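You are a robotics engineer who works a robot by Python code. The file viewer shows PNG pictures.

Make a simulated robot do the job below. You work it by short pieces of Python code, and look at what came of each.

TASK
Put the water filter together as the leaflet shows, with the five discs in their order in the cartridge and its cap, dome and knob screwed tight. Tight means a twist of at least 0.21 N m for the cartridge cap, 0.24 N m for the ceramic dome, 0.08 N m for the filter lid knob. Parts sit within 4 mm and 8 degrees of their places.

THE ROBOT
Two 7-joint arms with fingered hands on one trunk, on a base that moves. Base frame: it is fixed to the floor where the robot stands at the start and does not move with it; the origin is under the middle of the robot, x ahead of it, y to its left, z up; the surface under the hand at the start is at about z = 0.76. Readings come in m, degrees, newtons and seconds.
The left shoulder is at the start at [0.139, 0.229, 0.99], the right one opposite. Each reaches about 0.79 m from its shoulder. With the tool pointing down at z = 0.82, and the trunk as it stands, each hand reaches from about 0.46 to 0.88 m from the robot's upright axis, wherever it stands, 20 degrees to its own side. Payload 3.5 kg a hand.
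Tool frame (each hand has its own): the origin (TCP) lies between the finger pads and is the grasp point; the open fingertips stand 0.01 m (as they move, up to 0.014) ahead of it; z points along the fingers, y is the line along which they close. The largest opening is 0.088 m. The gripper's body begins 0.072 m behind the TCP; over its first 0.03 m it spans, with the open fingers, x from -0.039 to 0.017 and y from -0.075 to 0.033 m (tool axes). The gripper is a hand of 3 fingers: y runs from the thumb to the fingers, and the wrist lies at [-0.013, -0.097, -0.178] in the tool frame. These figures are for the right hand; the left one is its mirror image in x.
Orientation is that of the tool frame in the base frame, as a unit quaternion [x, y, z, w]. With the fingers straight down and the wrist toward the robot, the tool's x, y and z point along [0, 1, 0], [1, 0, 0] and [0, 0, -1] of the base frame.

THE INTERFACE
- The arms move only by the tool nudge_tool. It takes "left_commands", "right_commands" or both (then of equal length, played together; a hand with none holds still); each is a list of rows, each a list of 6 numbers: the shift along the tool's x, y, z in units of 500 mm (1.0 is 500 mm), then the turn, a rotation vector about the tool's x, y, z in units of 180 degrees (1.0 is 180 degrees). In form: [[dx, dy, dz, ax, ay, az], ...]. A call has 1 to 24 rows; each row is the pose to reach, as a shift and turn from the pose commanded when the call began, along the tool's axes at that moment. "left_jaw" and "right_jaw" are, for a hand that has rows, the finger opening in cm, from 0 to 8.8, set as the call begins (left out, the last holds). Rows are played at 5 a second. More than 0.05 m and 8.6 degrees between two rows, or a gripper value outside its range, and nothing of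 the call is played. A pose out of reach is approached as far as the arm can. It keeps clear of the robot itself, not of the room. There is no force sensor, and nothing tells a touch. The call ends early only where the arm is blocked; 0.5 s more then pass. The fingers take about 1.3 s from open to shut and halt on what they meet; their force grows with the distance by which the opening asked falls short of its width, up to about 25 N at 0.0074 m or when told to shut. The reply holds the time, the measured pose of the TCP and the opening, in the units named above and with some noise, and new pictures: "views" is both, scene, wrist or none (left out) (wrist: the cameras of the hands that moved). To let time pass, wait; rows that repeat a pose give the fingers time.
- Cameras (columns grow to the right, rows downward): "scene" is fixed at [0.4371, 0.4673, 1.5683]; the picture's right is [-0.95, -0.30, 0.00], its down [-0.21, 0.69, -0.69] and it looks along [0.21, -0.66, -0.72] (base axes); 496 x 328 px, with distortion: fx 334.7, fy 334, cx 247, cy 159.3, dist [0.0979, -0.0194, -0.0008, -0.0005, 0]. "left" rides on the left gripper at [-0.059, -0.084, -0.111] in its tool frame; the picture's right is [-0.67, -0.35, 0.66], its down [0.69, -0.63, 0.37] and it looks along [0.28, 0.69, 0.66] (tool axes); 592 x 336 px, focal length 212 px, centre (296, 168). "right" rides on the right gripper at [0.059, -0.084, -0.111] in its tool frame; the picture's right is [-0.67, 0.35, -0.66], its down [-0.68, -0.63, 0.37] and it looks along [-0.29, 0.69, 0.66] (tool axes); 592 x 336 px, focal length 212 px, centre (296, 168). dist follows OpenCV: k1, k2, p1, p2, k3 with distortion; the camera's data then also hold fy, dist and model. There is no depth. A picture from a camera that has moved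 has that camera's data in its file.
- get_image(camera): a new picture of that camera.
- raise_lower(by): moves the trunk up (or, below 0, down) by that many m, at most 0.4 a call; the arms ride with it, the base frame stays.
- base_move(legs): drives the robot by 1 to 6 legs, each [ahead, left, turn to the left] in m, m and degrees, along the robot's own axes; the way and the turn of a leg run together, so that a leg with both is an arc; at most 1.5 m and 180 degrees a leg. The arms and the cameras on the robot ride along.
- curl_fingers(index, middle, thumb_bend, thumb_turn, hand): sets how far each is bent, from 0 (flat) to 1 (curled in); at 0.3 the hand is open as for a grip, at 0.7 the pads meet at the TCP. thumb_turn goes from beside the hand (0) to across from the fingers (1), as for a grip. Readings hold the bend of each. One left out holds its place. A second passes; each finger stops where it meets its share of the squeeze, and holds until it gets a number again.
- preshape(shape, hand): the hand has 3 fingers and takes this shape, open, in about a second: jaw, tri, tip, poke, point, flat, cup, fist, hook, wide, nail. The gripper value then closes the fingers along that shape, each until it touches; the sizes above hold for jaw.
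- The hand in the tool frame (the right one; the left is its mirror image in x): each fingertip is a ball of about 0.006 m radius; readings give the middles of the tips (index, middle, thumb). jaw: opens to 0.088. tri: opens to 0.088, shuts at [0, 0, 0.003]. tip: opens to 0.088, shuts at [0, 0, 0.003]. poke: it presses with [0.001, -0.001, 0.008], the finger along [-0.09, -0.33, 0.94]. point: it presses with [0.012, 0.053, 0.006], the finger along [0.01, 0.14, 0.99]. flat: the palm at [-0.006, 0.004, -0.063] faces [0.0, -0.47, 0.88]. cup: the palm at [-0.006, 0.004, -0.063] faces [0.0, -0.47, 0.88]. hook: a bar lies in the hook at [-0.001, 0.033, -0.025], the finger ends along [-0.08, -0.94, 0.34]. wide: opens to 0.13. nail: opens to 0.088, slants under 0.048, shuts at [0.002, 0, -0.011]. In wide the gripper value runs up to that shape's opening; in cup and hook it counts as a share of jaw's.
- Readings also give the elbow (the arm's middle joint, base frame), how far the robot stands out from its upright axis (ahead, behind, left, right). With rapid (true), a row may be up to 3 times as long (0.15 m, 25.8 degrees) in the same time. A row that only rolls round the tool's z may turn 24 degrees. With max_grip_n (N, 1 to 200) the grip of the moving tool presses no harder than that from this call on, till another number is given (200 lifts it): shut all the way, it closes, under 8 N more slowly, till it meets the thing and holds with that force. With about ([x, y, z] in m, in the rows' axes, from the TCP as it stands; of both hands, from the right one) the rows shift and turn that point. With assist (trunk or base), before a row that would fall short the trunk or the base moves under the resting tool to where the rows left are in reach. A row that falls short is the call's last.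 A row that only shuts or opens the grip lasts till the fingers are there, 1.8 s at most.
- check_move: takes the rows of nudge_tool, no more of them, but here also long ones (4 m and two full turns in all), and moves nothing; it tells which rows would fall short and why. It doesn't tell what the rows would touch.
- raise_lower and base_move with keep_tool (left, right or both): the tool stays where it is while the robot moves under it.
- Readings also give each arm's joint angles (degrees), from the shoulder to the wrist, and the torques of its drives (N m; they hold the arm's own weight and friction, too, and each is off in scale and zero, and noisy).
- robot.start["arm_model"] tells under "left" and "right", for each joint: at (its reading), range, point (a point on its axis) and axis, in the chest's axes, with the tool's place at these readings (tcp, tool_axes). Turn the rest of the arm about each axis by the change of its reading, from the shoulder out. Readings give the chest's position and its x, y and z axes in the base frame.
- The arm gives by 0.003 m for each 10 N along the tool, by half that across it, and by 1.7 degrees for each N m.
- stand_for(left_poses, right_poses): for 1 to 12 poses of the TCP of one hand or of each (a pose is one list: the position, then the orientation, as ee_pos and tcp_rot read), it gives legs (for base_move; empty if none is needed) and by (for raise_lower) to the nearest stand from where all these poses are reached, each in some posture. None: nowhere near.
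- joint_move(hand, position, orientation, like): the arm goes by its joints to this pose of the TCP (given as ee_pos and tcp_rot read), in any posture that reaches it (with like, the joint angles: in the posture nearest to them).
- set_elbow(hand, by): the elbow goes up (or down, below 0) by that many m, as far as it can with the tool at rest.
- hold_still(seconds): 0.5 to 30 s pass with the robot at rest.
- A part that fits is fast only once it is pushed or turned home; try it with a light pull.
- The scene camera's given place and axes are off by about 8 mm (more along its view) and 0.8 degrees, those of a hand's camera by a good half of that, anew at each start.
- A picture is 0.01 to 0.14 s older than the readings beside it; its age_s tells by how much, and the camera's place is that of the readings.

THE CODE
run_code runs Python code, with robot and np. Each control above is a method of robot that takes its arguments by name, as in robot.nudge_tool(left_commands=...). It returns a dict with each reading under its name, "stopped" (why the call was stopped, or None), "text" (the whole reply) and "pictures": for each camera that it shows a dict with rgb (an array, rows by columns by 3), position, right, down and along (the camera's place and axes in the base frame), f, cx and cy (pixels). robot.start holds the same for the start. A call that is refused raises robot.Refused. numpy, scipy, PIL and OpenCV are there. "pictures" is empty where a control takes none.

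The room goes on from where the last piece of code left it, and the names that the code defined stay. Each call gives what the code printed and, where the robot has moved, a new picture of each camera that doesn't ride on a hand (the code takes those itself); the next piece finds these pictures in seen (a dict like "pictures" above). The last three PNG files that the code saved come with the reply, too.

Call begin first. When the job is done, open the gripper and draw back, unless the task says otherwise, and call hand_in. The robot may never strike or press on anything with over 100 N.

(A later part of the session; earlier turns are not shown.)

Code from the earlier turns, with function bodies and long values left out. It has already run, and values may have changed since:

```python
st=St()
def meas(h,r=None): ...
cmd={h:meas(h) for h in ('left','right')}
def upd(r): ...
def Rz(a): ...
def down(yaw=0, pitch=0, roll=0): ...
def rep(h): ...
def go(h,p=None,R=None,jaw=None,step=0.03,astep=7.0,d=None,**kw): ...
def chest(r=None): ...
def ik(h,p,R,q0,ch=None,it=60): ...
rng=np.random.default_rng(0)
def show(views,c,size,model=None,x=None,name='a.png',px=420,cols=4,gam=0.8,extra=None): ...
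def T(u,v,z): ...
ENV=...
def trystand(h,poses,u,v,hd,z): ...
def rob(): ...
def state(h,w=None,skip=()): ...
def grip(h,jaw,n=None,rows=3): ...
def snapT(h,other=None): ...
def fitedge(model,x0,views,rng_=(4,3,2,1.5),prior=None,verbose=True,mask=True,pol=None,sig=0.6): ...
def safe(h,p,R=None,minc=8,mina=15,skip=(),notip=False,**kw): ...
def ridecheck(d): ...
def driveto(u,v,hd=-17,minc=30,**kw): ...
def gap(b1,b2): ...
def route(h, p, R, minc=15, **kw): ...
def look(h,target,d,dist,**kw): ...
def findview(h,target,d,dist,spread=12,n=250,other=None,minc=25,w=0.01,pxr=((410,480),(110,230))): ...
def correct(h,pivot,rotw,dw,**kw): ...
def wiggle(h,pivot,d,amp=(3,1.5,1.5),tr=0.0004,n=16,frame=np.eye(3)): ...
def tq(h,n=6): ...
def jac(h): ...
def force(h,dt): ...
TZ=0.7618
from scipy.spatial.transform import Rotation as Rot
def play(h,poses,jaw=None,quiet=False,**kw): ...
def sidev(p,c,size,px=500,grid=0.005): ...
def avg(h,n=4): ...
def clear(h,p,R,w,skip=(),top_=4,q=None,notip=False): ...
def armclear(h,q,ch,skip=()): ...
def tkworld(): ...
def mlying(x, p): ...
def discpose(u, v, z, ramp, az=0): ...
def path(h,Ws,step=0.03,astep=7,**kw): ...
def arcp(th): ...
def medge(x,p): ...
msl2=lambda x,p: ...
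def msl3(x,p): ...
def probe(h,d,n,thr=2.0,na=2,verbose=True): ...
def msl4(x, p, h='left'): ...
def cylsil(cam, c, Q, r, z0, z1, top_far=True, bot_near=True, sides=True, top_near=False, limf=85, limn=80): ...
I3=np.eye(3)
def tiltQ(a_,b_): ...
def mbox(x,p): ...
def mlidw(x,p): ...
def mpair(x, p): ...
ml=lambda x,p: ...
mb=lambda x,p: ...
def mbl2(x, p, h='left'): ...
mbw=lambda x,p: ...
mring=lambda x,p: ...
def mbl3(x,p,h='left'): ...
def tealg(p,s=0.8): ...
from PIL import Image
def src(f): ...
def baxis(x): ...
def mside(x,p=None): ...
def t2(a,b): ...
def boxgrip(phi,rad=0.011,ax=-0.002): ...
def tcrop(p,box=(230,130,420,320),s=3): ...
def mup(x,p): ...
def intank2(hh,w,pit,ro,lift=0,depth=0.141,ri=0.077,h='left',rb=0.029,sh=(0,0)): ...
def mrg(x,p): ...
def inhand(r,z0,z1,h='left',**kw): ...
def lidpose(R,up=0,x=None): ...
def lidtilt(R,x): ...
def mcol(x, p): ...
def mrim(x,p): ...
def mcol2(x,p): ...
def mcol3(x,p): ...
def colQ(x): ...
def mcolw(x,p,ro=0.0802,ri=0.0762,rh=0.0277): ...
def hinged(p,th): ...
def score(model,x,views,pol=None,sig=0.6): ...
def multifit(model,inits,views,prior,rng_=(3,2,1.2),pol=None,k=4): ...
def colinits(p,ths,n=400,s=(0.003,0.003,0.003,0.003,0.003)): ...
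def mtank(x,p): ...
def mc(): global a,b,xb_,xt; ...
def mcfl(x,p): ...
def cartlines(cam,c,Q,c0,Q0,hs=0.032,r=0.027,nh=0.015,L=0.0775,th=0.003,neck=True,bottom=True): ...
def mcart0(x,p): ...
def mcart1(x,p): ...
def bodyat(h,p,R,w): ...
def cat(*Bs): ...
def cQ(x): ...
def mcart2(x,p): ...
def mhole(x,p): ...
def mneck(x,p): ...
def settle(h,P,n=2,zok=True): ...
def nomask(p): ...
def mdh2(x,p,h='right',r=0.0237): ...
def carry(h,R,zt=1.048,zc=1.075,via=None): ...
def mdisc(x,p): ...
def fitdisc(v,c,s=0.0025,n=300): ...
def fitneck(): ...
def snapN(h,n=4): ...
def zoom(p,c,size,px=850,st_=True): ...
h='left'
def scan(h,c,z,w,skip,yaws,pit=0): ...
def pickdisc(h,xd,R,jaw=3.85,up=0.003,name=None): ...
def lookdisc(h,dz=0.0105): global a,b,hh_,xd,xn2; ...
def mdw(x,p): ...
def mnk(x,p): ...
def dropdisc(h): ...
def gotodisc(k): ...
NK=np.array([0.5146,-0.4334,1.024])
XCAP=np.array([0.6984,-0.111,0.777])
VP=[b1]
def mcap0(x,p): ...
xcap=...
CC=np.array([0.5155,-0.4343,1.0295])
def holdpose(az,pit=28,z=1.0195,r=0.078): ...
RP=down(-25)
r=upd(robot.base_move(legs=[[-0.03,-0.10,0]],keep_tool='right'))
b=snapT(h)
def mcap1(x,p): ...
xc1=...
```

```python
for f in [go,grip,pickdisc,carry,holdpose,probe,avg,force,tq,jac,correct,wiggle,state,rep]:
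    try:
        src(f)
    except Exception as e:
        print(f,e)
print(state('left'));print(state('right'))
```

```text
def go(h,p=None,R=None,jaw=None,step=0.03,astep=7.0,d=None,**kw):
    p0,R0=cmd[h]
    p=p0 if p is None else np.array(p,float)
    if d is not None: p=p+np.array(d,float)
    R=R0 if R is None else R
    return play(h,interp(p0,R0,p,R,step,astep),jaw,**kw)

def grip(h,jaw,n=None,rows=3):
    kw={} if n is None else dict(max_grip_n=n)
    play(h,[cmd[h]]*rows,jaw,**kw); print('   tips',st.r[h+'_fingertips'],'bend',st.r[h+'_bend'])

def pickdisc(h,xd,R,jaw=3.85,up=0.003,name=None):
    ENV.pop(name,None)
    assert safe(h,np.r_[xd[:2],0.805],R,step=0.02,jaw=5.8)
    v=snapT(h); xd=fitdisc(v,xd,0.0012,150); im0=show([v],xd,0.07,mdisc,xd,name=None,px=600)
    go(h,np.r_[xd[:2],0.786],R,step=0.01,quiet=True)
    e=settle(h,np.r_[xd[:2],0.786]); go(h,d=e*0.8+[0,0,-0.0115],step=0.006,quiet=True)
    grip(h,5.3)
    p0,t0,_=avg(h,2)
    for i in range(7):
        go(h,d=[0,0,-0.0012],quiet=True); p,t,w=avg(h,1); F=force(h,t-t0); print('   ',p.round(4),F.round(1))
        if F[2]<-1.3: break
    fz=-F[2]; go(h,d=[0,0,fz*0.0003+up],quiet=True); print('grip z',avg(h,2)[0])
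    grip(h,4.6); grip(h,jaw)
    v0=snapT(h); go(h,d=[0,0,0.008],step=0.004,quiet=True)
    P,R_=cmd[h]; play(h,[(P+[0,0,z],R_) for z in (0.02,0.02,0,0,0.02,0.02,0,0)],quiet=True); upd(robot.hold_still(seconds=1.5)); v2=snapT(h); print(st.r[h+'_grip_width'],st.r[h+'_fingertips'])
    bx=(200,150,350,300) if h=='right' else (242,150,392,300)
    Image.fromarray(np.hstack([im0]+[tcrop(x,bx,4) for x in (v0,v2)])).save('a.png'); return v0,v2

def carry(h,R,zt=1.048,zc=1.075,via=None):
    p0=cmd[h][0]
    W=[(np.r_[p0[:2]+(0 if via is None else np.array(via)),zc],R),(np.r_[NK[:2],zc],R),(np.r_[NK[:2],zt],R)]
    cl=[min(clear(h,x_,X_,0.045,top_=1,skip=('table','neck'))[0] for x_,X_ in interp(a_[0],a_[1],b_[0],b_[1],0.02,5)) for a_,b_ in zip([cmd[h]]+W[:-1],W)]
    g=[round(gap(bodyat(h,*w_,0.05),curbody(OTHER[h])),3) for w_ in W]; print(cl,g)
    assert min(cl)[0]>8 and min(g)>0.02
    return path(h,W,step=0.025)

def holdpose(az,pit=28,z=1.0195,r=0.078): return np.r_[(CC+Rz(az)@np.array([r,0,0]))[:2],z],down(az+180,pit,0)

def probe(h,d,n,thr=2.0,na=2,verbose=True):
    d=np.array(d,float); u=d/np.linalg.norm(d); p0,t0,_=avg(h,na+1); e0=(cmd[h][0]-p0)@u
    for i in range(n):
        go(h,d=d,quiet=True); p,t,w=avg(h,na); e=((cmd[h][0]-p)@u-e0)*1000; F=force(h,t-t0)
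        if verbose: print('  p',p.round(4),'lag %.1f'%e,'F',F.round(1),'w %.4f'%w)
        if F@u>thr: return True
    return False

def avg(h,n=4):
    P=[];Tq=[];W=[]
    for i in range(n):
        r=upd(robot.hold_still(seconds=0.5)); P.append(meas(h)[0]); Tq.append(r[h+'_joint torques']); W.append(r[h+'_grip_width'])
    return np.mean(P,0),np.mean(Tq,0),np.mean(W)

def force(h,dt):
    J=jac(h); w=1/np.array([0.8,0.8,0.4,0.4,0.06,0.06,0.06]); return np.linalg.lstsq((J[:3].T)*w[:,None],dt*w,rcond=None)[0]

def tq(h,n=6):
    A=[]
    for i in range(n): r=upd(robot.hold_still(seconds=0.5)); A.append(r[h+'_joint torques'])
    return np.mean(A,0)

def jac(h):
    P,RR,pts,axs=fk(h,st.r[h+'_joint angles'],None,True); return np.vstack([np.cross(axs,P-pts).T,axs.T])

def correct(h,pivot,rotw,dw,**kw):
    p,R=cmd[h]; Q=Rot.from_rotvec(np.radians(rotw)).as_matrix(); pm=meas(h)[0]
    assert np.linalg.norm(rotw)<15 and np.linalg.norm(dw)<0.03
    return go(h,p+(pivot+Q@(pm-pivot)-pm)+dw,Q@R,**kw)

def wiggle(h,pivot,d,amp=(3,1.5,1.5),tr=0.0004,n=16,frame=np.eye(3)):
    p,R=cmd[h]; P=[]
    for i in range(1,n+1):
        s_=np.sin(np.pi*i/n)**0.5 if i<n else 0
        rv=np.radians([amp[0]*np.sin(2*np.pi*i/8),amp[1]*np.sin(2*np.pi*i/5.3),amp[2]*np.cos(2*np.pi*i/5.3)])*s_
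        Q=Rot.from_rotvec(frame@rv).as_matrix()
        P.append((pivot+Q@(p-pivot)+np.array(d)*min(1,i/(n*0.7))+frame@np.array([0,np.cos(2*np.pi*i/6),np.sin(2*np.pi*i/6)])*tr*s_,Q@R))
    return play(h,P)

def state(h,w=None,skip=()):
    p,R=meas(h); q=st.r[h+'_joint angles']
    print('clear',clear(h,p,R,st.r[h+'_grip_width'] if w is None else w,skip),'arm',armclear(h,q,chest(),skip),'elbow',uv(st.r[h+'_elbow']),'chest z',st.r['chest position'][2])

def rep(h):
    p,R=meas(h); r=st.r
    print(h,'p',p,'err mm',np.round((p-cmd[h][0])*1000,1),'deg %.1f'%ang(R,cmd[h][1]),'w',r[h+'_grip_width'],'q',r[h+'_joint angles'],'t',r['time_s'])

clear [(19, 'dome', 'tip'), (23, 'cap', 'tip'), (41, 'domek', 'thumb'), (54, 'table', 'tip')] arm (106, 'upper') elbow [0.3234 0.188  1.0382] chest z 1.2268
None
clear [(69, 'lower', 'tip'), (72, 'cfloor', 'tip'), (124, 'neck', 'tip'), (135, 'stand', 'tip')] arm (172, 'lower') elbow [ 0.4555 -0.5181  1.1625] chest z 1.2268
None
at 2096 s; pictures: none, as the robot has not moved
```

```python
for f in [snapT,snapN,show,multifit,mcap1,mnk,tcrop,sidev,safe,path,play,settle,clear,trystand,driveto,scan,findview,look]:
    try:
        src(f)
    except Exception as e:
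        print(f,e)
v=snapT('left'); v2=snapT('right')
Image.fromarray(np.vstack([v['rgb'],v2['rgb']])).resize((1184,1344),Image.LANCZOS).save('a.png')
```

```text
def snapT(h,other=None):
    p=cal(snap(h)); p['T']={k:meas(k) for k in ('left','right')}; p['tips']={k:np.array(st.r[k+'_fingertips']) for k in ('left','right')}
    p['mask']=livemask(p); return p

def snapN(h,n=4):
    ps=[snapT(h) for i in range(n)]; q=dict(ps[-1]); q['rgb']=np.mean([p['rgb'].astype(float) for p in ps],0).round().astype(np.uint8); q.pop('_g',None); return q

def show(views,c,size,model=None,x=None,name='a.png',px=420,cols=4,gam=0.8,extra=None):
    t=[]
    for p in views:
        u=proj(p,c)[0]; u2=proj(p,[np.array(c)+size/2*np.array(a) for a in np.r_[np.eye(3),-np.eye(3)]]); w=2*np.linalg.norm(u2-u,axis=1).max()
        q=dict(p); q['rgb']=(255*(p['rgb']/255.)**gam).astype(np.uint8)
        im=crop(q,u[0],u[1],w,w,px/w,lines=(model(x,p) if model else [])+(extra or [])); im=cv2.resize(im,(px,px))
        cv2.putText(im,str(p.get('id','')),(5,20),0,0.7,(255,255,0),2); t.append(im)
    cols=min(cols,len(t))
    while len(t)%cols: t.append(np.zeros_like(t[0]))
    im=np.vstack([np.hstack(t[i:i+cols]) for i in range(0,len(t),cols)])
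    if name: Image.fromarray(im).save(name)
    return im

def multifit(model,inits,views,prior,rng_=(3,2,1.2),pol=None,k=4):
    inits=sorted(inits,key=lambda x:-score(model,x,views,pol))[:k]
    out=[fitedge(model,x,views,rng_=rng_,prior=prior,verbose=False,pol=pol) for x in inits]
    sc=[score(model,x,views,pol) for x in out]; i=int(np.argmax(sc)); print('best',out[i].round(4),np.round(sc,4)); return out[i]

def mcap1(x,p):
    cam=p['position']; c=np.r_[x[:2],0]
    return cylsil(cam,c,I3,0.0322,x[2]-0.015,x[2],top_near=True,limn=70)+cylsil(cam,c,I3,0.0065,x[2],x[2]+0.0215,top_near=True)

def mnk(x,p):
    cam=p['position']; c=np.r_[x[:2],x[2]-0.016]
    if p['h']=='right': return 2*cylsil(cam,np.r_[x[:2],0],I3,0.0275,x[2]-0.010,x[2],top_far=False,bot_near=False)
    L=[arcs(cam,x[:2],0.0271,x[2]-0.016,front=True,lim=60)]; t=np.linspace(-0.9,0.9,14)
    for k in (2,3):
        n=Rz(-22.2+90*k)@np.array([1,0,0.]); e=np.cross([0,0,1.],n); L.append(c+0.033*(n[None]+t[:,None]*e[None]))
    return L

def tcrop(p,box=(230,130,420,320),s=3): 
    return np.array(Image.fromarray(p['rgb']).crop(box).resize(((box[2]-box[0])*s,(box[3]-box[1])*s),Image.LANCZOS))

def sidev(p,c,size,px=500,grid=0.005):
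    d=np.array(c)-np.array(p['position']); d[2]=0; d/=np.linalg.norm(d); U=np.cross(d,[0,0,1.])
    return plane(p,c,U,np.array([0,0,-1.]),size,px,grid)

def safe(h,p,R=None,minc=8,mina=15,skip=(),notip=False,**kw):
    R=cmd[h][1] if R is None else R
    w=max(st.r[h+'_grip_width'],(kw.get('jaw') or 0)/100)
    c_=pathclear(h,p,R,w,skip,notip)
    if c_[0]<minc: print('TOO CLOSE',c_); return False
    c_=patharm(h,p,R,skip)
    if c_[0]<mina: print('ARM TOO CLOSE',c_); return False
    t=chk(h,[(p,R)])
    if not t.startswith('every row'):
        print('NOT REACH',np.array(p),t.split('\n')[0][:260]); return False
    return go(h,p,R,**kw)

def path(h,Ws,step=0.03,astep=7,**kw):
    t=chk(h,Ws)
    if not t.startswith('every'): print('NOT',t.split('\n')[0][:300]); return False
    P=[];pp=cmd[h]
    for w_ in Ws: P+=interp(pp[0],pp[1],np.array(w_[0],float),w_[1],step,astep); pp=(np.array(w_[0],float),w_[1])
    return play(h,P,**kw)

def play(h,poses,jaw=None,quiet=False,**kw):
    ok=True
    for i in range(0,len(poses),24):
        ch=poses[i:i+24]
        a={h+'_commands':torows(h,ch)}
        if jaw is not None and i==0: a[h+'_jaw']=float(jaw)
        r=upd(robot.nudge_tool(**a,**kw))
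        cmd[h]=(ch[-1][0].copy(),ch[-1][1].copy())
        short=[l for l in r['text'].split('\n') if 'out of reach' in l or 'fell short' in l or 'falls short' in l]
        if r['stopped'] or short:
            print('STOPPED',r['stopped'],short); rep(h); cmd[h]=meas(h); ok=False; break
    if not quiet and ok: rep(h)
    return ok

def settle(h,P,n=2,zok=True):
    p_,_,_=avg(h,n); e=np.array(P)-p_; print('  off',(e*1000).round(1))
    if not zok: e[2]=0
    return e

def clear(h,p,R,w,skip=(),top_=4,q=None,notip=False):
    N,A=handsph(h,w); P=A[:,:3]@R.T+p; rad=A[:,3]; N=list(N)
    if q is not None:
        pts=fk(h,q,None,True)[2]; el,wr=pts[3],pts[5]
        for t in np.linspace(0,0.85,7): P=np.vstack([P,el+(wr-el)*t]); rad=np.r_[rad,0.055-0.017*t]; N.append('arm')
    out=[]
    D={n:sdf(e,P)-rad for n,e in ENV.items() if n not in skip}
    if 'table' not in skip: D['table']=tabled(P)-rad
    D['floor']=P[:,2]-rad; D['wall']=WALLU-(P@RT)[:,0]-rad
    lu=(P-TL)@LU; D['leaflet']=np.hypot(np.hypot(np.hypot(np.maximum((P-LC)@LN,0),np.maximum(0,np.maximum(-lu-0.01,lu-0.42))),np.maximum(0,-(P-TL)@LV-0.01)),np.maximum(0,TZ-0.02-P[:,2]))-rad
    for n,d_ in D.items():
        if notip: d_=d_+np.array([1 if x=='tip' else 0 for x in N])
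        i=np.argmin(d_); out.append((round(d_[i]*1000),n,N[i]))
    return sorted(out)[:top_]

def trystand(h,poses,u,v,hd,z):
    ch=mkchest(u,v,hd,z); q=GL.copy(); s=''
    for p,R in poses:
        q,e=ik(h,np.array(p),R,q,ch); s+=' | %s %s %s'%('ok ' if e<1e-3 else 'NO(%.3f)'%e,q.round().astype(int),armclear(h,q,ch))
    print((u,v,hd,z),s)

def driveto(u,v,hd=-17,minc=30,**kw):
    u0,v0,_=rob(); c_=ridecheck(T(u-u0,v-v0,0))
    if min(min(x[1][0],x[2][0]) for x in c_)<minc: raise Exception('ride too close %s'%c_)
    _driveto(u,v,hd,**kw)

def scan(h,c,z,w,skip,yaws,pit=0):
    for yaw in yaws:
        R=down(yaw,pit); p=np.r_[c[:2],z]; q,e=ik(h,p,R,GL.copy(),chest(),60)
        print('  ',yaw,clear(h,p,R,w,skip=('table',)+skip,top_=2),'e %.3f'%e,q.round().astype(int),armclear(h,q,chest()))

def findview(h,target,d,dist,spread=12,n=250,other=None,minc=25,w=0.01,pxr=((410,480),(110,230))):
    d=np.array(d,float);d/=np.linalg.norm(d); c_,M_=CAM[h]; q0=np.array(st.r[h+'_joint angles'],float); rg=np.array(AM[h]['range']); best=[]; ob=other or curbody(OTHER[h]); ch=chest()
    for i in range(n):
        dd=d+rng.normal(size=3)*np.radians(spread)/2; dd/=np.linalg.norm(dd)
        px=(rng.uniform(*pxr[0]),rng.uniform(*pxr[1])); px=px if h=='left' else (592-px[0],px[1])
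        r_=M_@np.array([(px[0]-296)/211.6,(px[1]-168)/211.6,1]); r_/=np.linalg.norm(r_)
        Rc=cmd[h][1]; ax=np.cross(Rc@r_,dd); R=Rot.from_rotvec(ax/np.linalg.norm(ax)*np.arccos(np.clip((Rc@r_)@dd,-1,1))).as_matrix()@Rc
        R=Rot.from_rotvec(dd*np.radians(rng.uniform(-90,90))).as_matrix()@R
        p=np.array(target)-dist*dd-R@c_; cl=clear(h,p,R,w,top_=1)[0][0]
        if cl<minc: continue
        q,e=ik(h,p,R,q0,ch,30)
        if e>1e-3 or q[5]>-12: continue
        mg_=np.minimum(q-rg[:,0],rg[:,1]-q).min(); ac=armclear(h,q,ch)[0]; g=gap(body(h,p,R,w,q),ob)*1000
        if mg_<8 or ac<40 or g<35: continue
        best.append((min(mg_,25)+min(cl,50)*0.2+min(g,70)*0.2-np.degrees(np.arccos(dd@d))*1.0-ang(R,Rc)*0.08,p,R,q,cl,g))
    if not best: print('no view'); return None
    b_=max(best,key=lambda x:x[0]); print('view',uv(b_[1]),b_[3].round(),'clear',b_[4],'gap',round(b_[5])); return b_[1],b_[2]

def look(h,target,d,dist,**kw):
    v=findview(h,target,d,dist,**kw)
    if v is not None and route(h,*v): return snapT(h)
at 2097 s; pictures: scene, a.png
```

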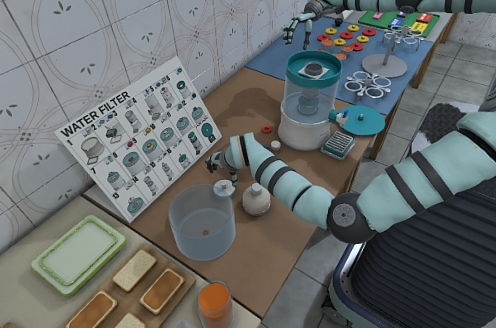

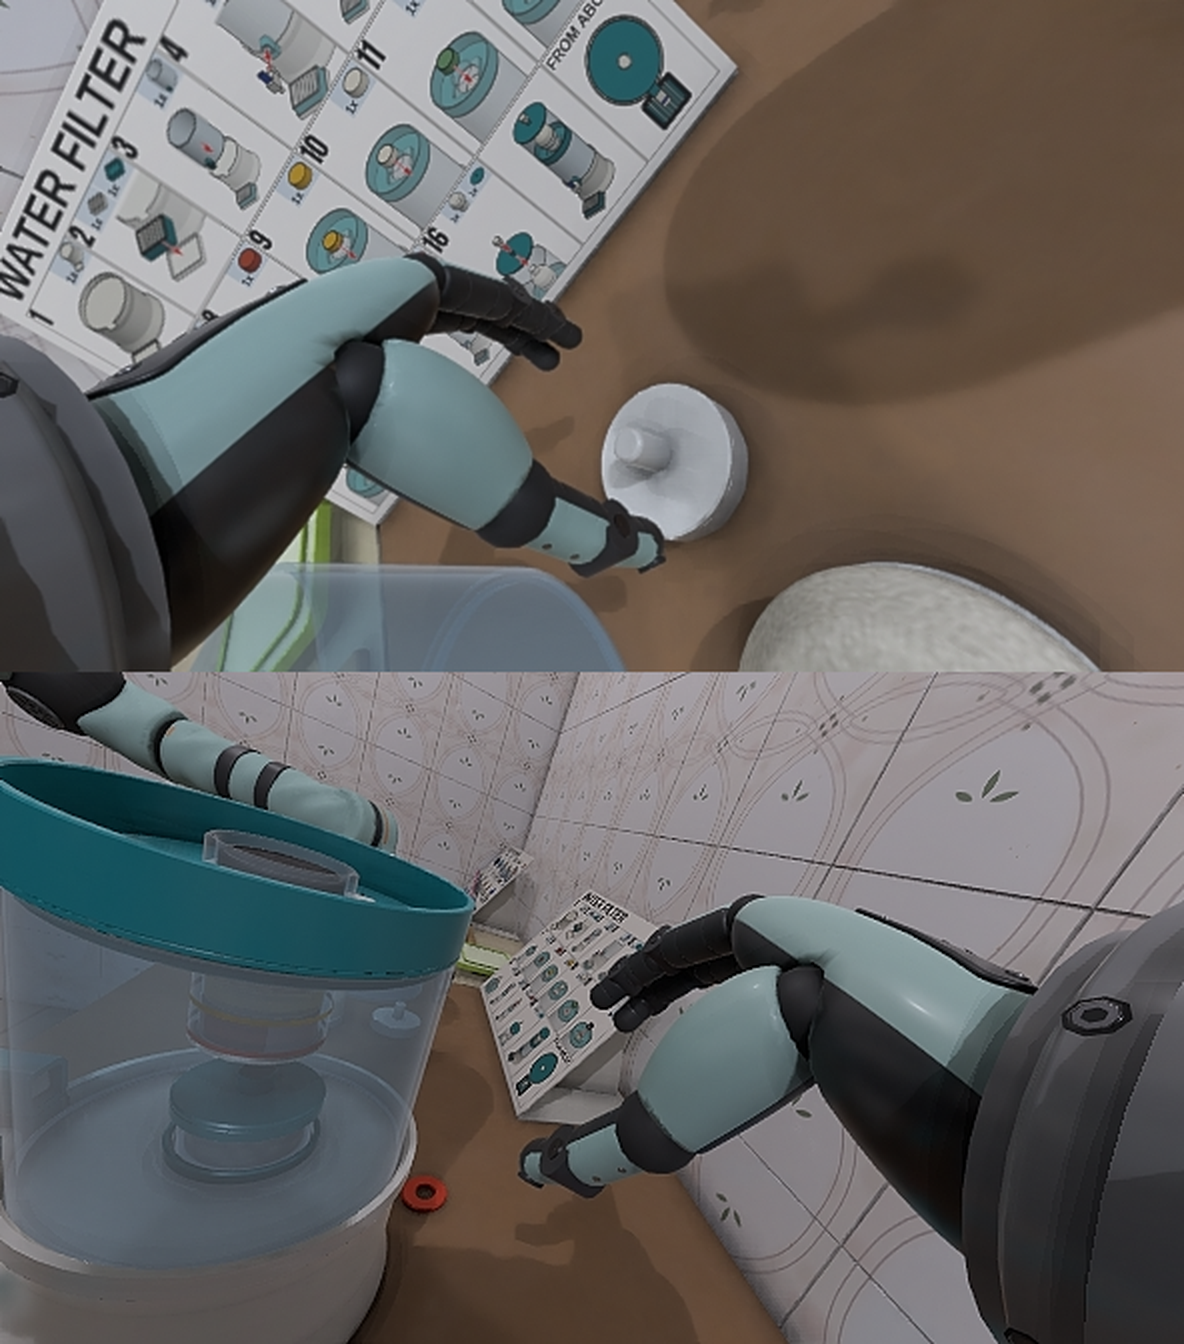

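```python
h='left'
v=snapN(h,3)
xc=multifit(mcap1,[np.array(xc1)+[a,b,0] for a in (-0.002,0,0.002) for b in (-0.002,0,0.002)],[v],prior=[0.01,0.01,0.0005])
im0=show([v],xc,0.09,mcap1,xc,name=None,px=600)
ENVcap=ENV.pop('cap',None)
print(clear(h,np.r_[xc[:2],0.773],RP,0.076,skip=('table',)))
go(h,np.r_[xc[:2],0.80],RP,step=0.012,jaw=7.6)
v=snapN(h,3)
xc=multifit(mcap1,[np.array(xc)+[a,b,0] for a in (-0.002,0,0.002) for b in (-0.002,0,0.002)],[v],prior=[0.01,0.01,0.0005])
im1=show([v],xc,0.09,mcap1,xc,name=None,px=600)
Image.fromarray(np.hstack([im0,im1])).save('a.png')
print(st.r[h+'_fingertips'],st.r[h+'_grip_width'])
```

```text
best [ 0.6984 -0.1119  0.7765] [0.0609 0.0606 0.0607 0.0608]
[(14, 'dome', 'thumb'), (19, 'upper', 'flange'), (40, 'domek', 'thumb'), (84, 'leaflet', 'tip')]
left p [ 0.6987 -0.113   0.8012] err mm [ 0.3 -1.1  1.2] deg 0.3 w 0.0757 q [31.7, 40.5, -27.6, 69.9, 56.1, -54.0, 25.2] t 2099.5
best [ 0.6983 -0.1103  0.7761] [0.06   0.0599 0.0598 0.06  ]
[[-0.0069, 0.0433, 0.0029], [0.0069, 0.0436, 0.003], [0.0, -0.0443, 0.0018]] 0.0757
at 2101 s; pictures: scene, a.png
```

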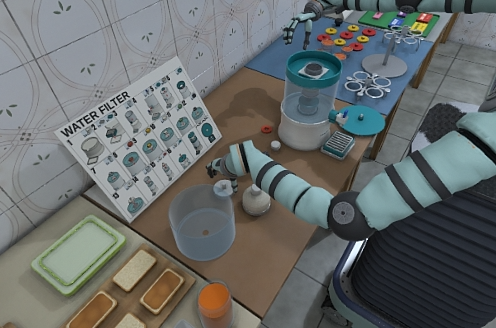

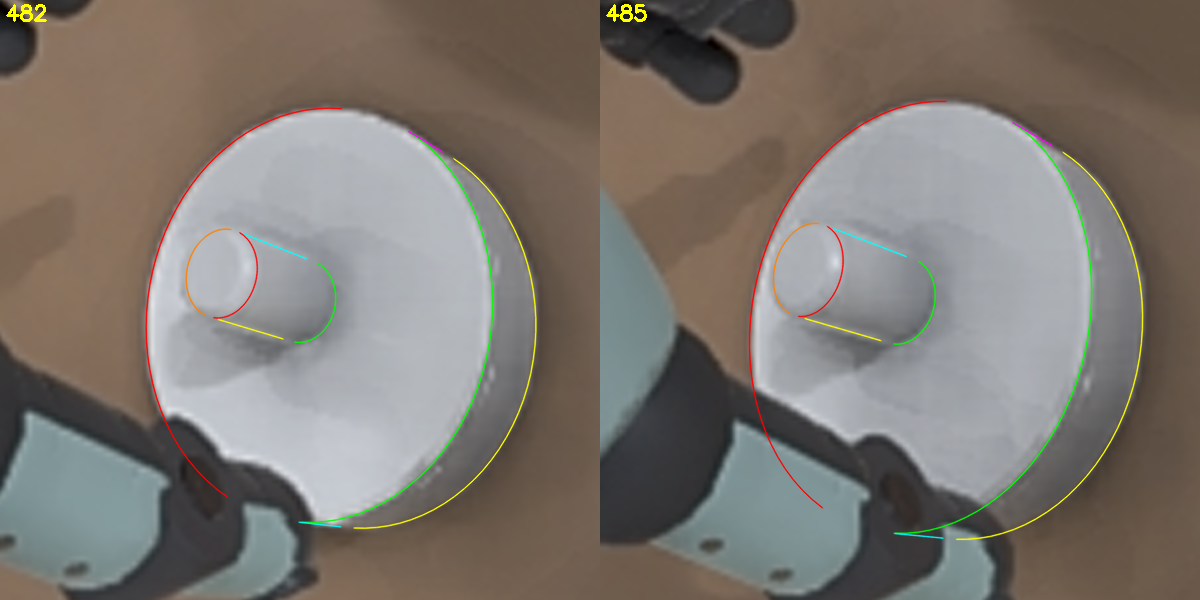

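```python
xd=np.array([0.6984,-0.1110,0.7763])
go(h,np.r_[xd[:2],0.789],RP,step=0.01,quiet=True)
e=settle(h,np.r_[xd[:2],0.789]); go(h,d=e*0.8+[0,0,-0.0135],step=0.005,quiet=True)
grip(h,7.1)
p0,t0,_=avg(h,2)
for i in range(7):
    go(h,d=[0,0,-0.0012],quiet=True); p,t,w=avg(h,1); F=force(h,t-t0); print('   ',p.round(4),F.round(1))
    if F[2]<-1.3: break
fz=-F[2]; go(h,d=[0,0,fz*0.0003+0.0022],quiet=True); print('grip z',avg(h,2)[0])
v0=snapT(h)
grip(h,6.5); grip(h,5.6)
v1=snapT(h)
bx=(242,130,412,300)
Image.fromarray(np.hstack([tcrop(x,bx,4) for x in (v0,v1)])).save('a.png')
```

```text
off [-0.8  2.   1.4]
left p [ 0.6986 -0.1118  0.7756] err mm [ 0.8 -2.4 -1. ] deg 0.3 w 0.0721 q [31.7, 38.6, -28.4, 65.2, 55.1, -49.5, 21.7] t 2104.7
   tips [[-0.0075, 0.0406, 0.0035], [0.0071, 0.0417, 0.0028], [0.0007, -0.042, 0.0032]] bend [0.38, 0.38, 0.37, 0.98]
    [ 0.6984 -0.1109  0.775 ] [ 0.8 -0.2 -0.1]
    [ 0.698  -0.1128  0.7753] [ 0.5 -0.2 -0.3]
    [ 0.6993 -0.1122  0.772 ] [ 1.2 -0.5 -0.9]
    [ 0.699  -0.1107  0.7722] [ 0.1 -0.1 -0. ]
    [ 0.6991 -0.1114  0.7712] [ 0.2 -0.   0.4]
    [ 0.6991 -0.1111  0.7707] [ 0.7  0.1 -2.3]
grip z [ 0.6997 -0.1119  0.772 ]
left p [ 0.6997 -0.1119  0.7719] err mm [ 1.9 -2.5 -0.4] deg 0.4 w 0.0631 q [31.8, 38.2, -28.6, 64.0, 55.1, -48.5, 20.8] t 2115.4
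   tips [[-0.0078, 0.0359, 0.0037], [0.007, 0.0365, 0.0031], [-0.0003, -0.0372, 0.0032]] bend [0.42, 0.42, 0.41, 0.99]
left p [ 0.6997 -0.1119  0.7719] err mm [ 1.9 -2.5 -0.4] deg 0.4 w 0.0584 q [31.8, 38.2, -28.6, 64.0, 55.1, -48.5, 20.8] t 2116.7
   tips [[-0.0066, 0.0348, 0.0033], [0.0075, 0.0352, 0.0031], [0.0005, -0.0355, 0.0031]] bend [0.43, 0.44, 0.44, 1.0]
at 2117 s; pictures: scene, a.png
```

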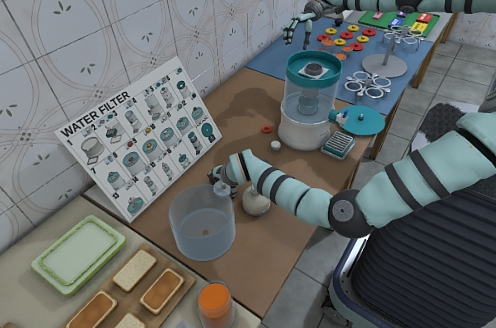

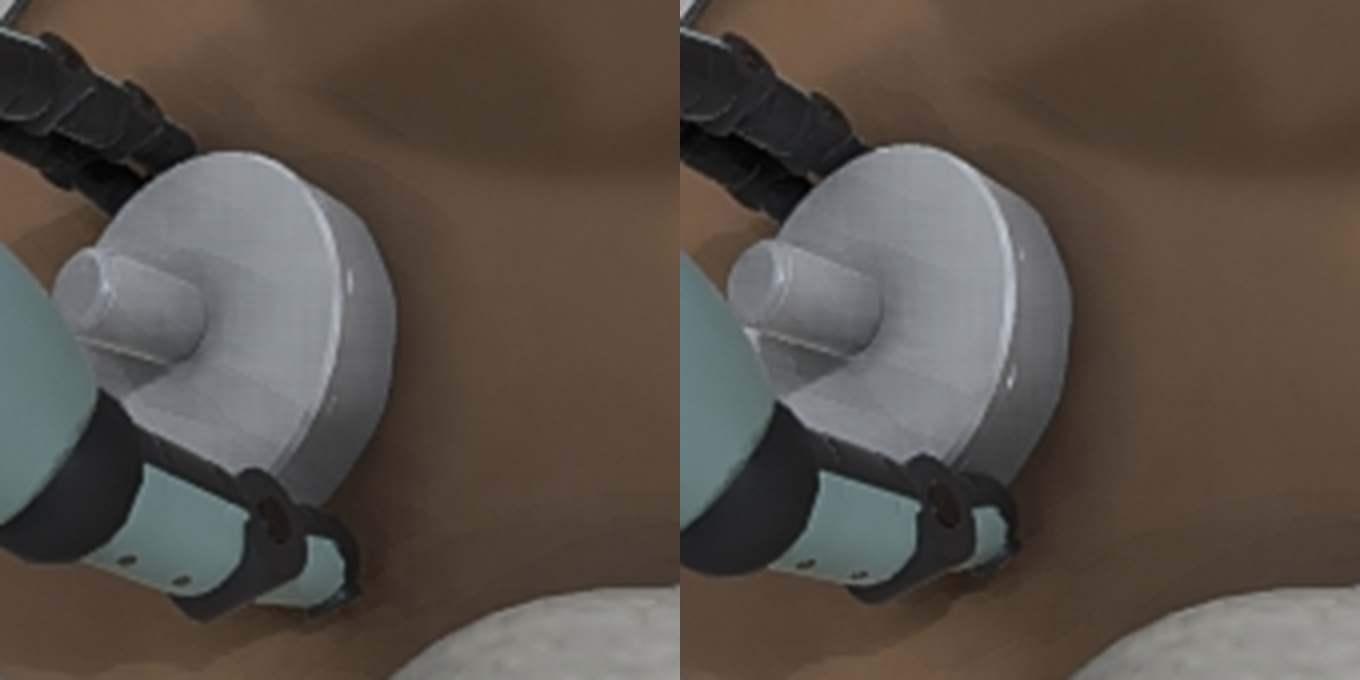

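```python
go(h,d=[0,0,0.008],step=0.004,quiet=True)
v1=snapT(h)
P,R_=cmd[h]; play(h,[(P+[0,0,z],R_) for z in (0.02,0.02,0,0,0.02,0.02,0,0)],quiet=True); upd(robot.hold_still(seconds=1.5)); v2=snapN(h,3); print(st.r[h+'_grip_width'],st.r[h+'_fingertips'])
Image.fromarray(np.hstack([tcrop(x,bx,4) for x in (v1,v2)])).save('a.png')
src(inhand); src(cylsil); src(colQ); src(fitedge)
```

```text
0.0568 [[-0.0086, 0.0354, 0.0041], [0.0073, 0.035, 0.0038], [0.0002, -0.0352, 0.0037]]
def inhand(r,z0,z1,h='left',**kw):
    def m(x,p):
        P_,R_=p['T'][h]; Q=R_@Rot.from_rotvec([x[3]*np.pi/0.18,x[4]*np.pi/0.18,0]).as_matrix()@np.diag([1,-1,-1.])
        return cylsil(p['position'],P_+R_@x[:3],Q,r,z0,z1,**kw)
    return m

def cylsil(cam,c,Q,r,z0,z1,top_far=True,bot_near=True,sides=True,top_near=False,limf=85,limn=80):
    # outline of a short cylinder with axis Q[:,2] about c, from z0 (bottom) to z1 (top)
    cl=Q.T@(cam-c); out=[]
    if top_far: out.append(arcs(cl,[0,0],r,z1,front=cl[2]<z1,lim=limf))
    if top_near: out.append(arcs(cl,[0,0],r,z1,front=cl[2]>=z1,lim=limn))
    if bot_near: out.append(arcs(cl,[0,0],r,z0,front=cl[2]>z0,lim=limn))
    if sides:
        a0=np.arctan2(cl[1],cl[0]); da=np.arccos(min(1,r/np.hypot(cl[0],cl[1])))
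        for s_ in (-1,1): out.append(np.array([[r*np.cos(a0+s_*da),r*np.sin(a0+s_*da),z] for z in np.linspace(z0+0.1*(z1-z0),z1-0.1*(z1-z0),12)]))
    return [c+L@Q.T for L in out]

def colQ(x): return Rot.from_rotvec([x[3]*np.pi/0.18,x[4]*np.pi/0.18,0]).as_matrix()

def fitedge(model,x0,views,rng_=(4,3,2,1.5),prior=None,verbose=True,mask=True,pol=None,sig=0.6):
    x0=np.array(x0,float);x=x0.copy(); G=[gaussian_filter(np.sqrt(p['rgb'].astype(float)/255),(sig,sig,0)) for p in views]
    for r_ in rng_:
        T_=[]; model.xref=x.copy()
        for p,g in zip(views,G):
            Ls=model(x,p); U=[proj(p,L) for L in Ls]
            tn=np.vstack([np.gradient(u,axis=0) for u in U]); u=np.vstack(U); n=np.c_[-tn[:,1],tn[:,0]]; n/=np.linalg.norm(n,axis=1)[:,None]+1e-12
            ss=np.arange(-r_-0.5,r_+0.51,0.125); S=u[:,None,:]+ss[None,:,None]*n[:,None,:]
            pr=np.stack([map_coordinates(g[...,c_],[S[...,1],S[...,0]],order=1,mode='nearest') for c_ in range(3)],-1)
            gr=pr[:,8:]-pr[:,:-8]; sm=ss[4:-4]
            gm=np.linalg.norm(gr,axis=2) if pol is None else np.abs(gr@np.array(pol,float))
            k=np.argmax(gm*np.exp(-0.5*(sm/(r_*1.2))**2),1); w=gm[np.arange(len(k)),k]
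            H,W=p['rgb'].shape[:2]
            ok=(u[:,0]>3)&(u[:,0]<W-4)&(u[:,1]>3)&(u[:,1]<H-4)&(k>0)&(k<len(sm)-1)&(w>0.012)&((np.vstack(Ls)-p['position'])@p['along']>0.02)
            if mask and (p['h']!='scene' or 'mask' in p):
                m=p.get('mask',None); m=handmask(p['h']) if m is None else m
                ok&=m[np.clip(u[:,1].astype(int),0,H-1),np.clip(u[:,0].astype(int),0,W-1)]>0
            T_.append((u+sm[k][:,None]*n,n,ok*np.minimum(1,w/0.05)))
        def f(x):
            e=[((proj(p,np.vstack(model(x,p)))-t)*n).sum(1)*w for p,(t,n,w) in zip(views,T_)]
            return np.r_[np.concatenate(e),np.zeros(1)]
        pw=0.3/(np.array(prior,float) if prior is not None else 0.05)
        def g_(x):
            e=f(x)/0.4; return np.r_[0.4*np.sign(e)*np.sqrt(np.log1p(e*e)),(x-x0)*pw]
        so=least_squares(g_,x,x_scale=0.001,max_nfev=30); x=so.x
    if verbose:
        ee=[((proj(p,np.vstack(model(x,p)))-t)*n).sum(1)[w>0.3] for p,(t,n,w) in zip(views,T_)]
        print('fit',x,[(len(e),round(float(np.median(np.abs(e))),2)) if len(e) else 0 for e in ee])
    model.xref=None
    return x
at 2123 s; pictures: scene, a.png
```

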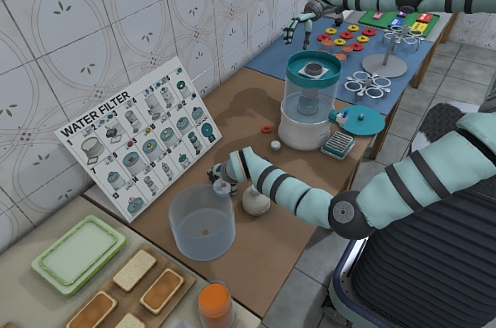

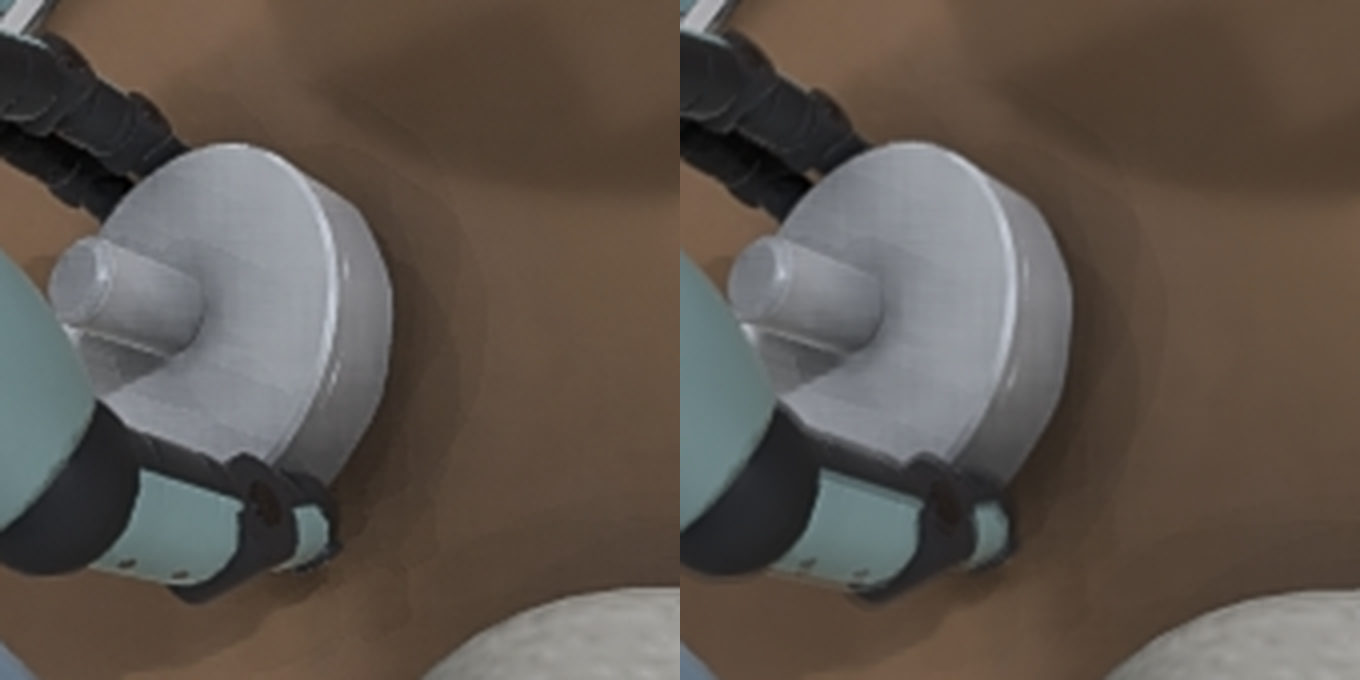

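```python
def mcaph(x,p):
    P_,R_=p['T']['left']; Q=R_@Rot.from_rotvec([x[3]*np.pi/0.18,x[4]*np.pi/0.18,0]).as_matrix()@np.diag([1,-1,-1.]); c=P_+R_@x[:3]; cam=p['position']
    return cylsil(cam,c,Q,0.0322,-0.015,0,top_near=True,limn=70)+cylsil(cam,c,Q,0.0065,0,0.0215,top_near=True)
xh=multifit(mcaph,[np.array([a,b,-0.0043,0,0]) for a in (-0.002,0,0.002) for b in (-0.002,0,0.002)],[v2],prior=[0.005,0.005,0.001,0.003,0.003])
P_,R_=v2['T']['left']; show([v2],P_,0.09,mcaph,xh,px=700)
for yaw in (10,0,-10,-25,-45,-60,-75,-90):
    q,e=ik(h,np.r_[NK[:2],1.025],down(yaw),np.array(st.r[h+'_joint angles'],float),chest(),60); print(yaw,'%.4f'%e,q.round(),armclear(h,q,chest()),clear(h,np.r_[NK[:2],1.023],down(yaw),0.074,skip=('neck',),top_=2))
```

```text
best [-0.0026  0.0005 -0.0075  0.001   0.0002] [0.061  0.0604 0.0611 0.0602]
10 0.0002 [  50.  -19.  -19.   86.   27. -147.  111.] (91, 'lower') [(6, 'cfloor', 'tip'), (21, 'lower', 'finger')]
0 0.0000 [  50.  -14.  -23.   90.   35. -145.  105.] (92, 'lower') [(6, 'cfloor', 'tip'), (22, 'lower', 'finger')]
-10 0.0000 [  50.   -8.  -26.   94.   44. -141.   99.] (94, 'lower') [(6, 'cfloor', 'tip'), (22, 'lower', 'finger')]
-25 0.0000 [  52.    2.  -32.   97.   55. -131.   89.] (103, 'lower') [(6, 'cfloor', 'tip'), (22, 'lower', 'finger')]
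-45 0.0000 [  56.   14.  -37.   99.   66. -113.   70.] (116, 'lower') [(6, 'cfloor', 'tip'), (22, 'lower', 'finger')]
-60 0.0000 [  58.   19.  -39.   97.   73. -101.   53.] (124, 'lower') [(6, 'cfloor', 'tip'), (22, 'lower', 'finger')]
-75 0.0000 [ 61.  23. -40.  93.  83. -93.  34.] (127, 'lower') [(6, 'cfloor', 'tip'), (22, 'lower', 'finger')]
-90 0.0000 [ 64.  24. -42.  88.  95. -89.  15.] (129, 'lower') [(6, 'cfloor', 'tip'), (22, 'lower', 'finger')]
at 2123 s; pictures: a.png
```

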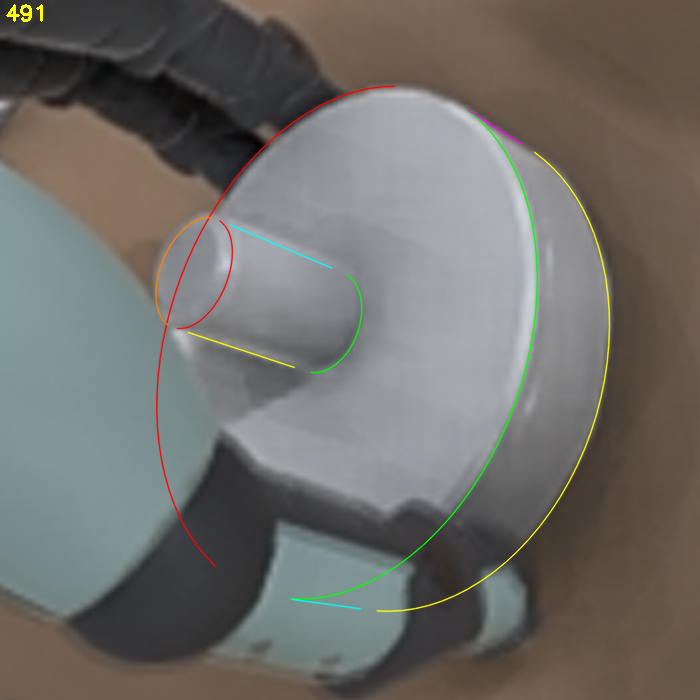

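```python
RC=down(-15)
go(h,d=[0,0,0.12],step=0.02,quiet=True)
print(carry(h,RC,zt=1.052,zc=1.075))
vl=snapN('left',3); vr=snapN('right',3)
a=show([vl,vr],np.r_[NK[:2],1.035],0.10,name=None,px=700)
Image.fromarray(a).save('a.png')
```

```text
[(69, 'upper', 'tip'), (36, 'lower', 'tip'), (35, 'cfloor', 'tip')] [np.float64(0.395), np.float64(0.124), np.float64(0.117)]
left p [ 0.515  -0.4348  1.0514] err mm [ 0.4 -1.4 -0.6] deg 0.2 w 0.0572 q [72.6, 19.1, -53.0, 97.1, 79.9, -129.5, 121.8] t 2130.9
True
at 2134 s; pictures: scene, a.png
```

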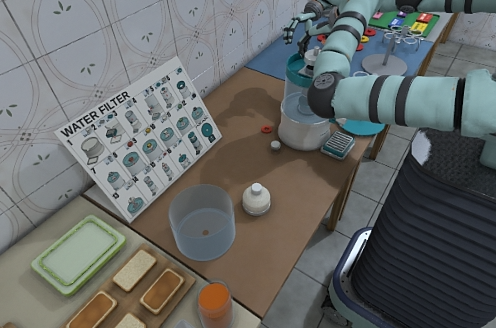

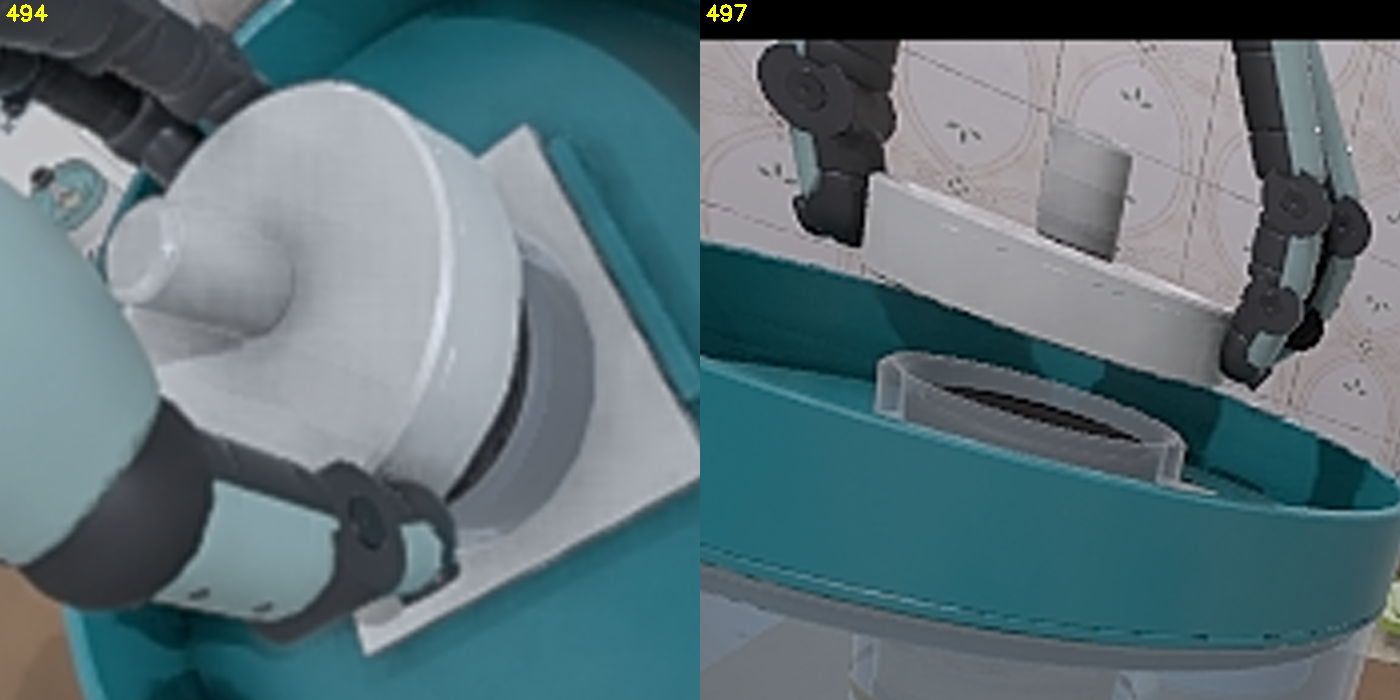

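```python
def mcapw(x,p):
    Q=colQ(x); c=x[:3]; cam=p['position']
    if p['h']=='right': return cylsil(cam,c,Q,0.0322,-0.015,0,top_far=False,top_near=True,limn=70)+3*cylsil(cam,c,Q,0.0065,0,0.0215,top_far=False,bot_near=False)+[]
    return cylsil(cam,c,Q,0.0322,-0.015,0,top_near=True,limn=70)+cylsil(cam,c,Q,0.0065,0,0.0215,top_near=True)
def lookcap(n=3,nk=True,name='a.png'):
    vl=snapN('left',n); vr=snapN('right',n); P_,R_=vl['T']['left']; c0=P_+R_@np.array([-0.001,0.0,-0.006])
    x=multifit(mcapw,[np.r_[c0+[a,b,c],0,0] for a in (-0.002,0,0.002) for b in (-0.002,0,0.002) for c in (-0.002,0,0.002)],[vl,vr],prior=[0.005,0.005,0.005,0.004,0.004])
    if nk:
        xn=multifit(mnk,[np.r_[NK[:2],1.024]+[a,b,0] for a in (-0.002,0,0.002) for b in (-0.002,0,0.002)],[vl,vr],prior=[0.005,0.005,0.002])
        print('cap - neck mm',((x[:3]-xn)*1000).round(1),'tilt',(x[3:]*1000).round(1),'cap-TCP',((x[:3]-P_)*1000).round(1))
    else: xn=None
    show([vl,vr],x[:3]-[0,0,0.012],0.10,lambda x_,p:mcapw(x,p)+(mnk(xn,p) if nk else []),x,px=700,name=name)
    return x,xn,vl,vr
x,xn,vl,vr=lookcap()
```

```text
best [ 0.5162 -0.4367  1.0563 -0.0003  0.0012] [0.0597 0.0598 0.0544 0.0598]
best [ 0.515  -0.4345  1.0251] [0.0779 0.0779 0.078  0.0779]
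cap - neck mm [ 1.2 -2.2 31.3] tilt [-0.3  1.2] cap-TCP [ 1.2 -1.9  4.9]
at 2137 s; pictures: scene, a.png
```

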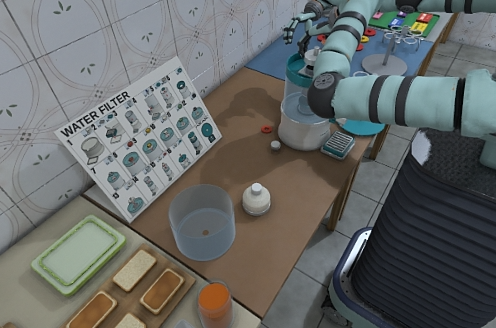

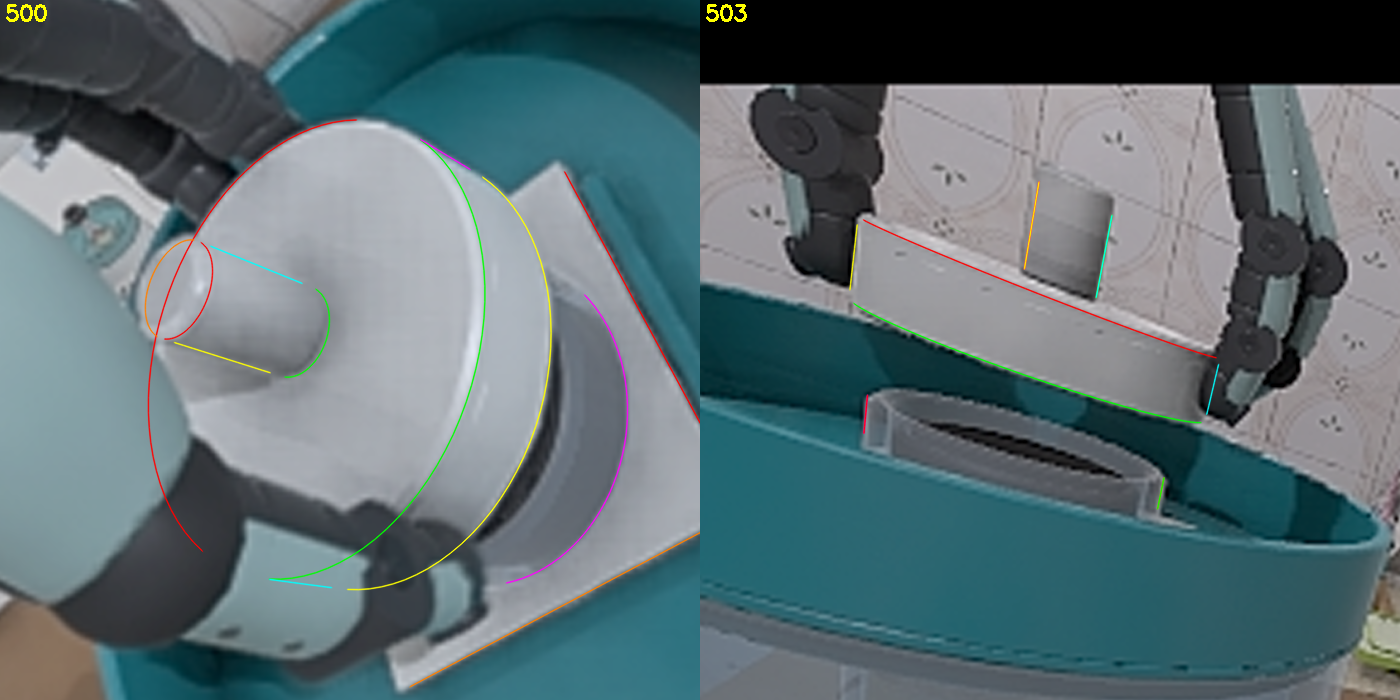

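```python
go(h,d=[-0.0012,0.0020,-0.013],step=0.004)
x,xn,vl,vr=lookcap()
```

```text
left p [ 0.5133 -0.4321  1.0385] err mm [-0.1 -0.7 -0.5] deg 0.2 w 0.0573 q [71.1, 19.2, -53.9, 97.7, 78.1, -128.4, 121.6] t 2138.2
best [ 0.5142 -0.4341  1.0455  0.0024 -0.0002] [0.0584 0.0585 0.0586 0.0587]
best [ 0.5151 -0.4342  1.0269] [0.0706 0.0768 0.0769 0.0769]
cap - neck mm [-0.9  0.1 18.6] tilt [ 2.4 -0.2] cap-TCP [ 0.9 -2.   7. ]
at 2141 s; pictures: scene, a.png
```

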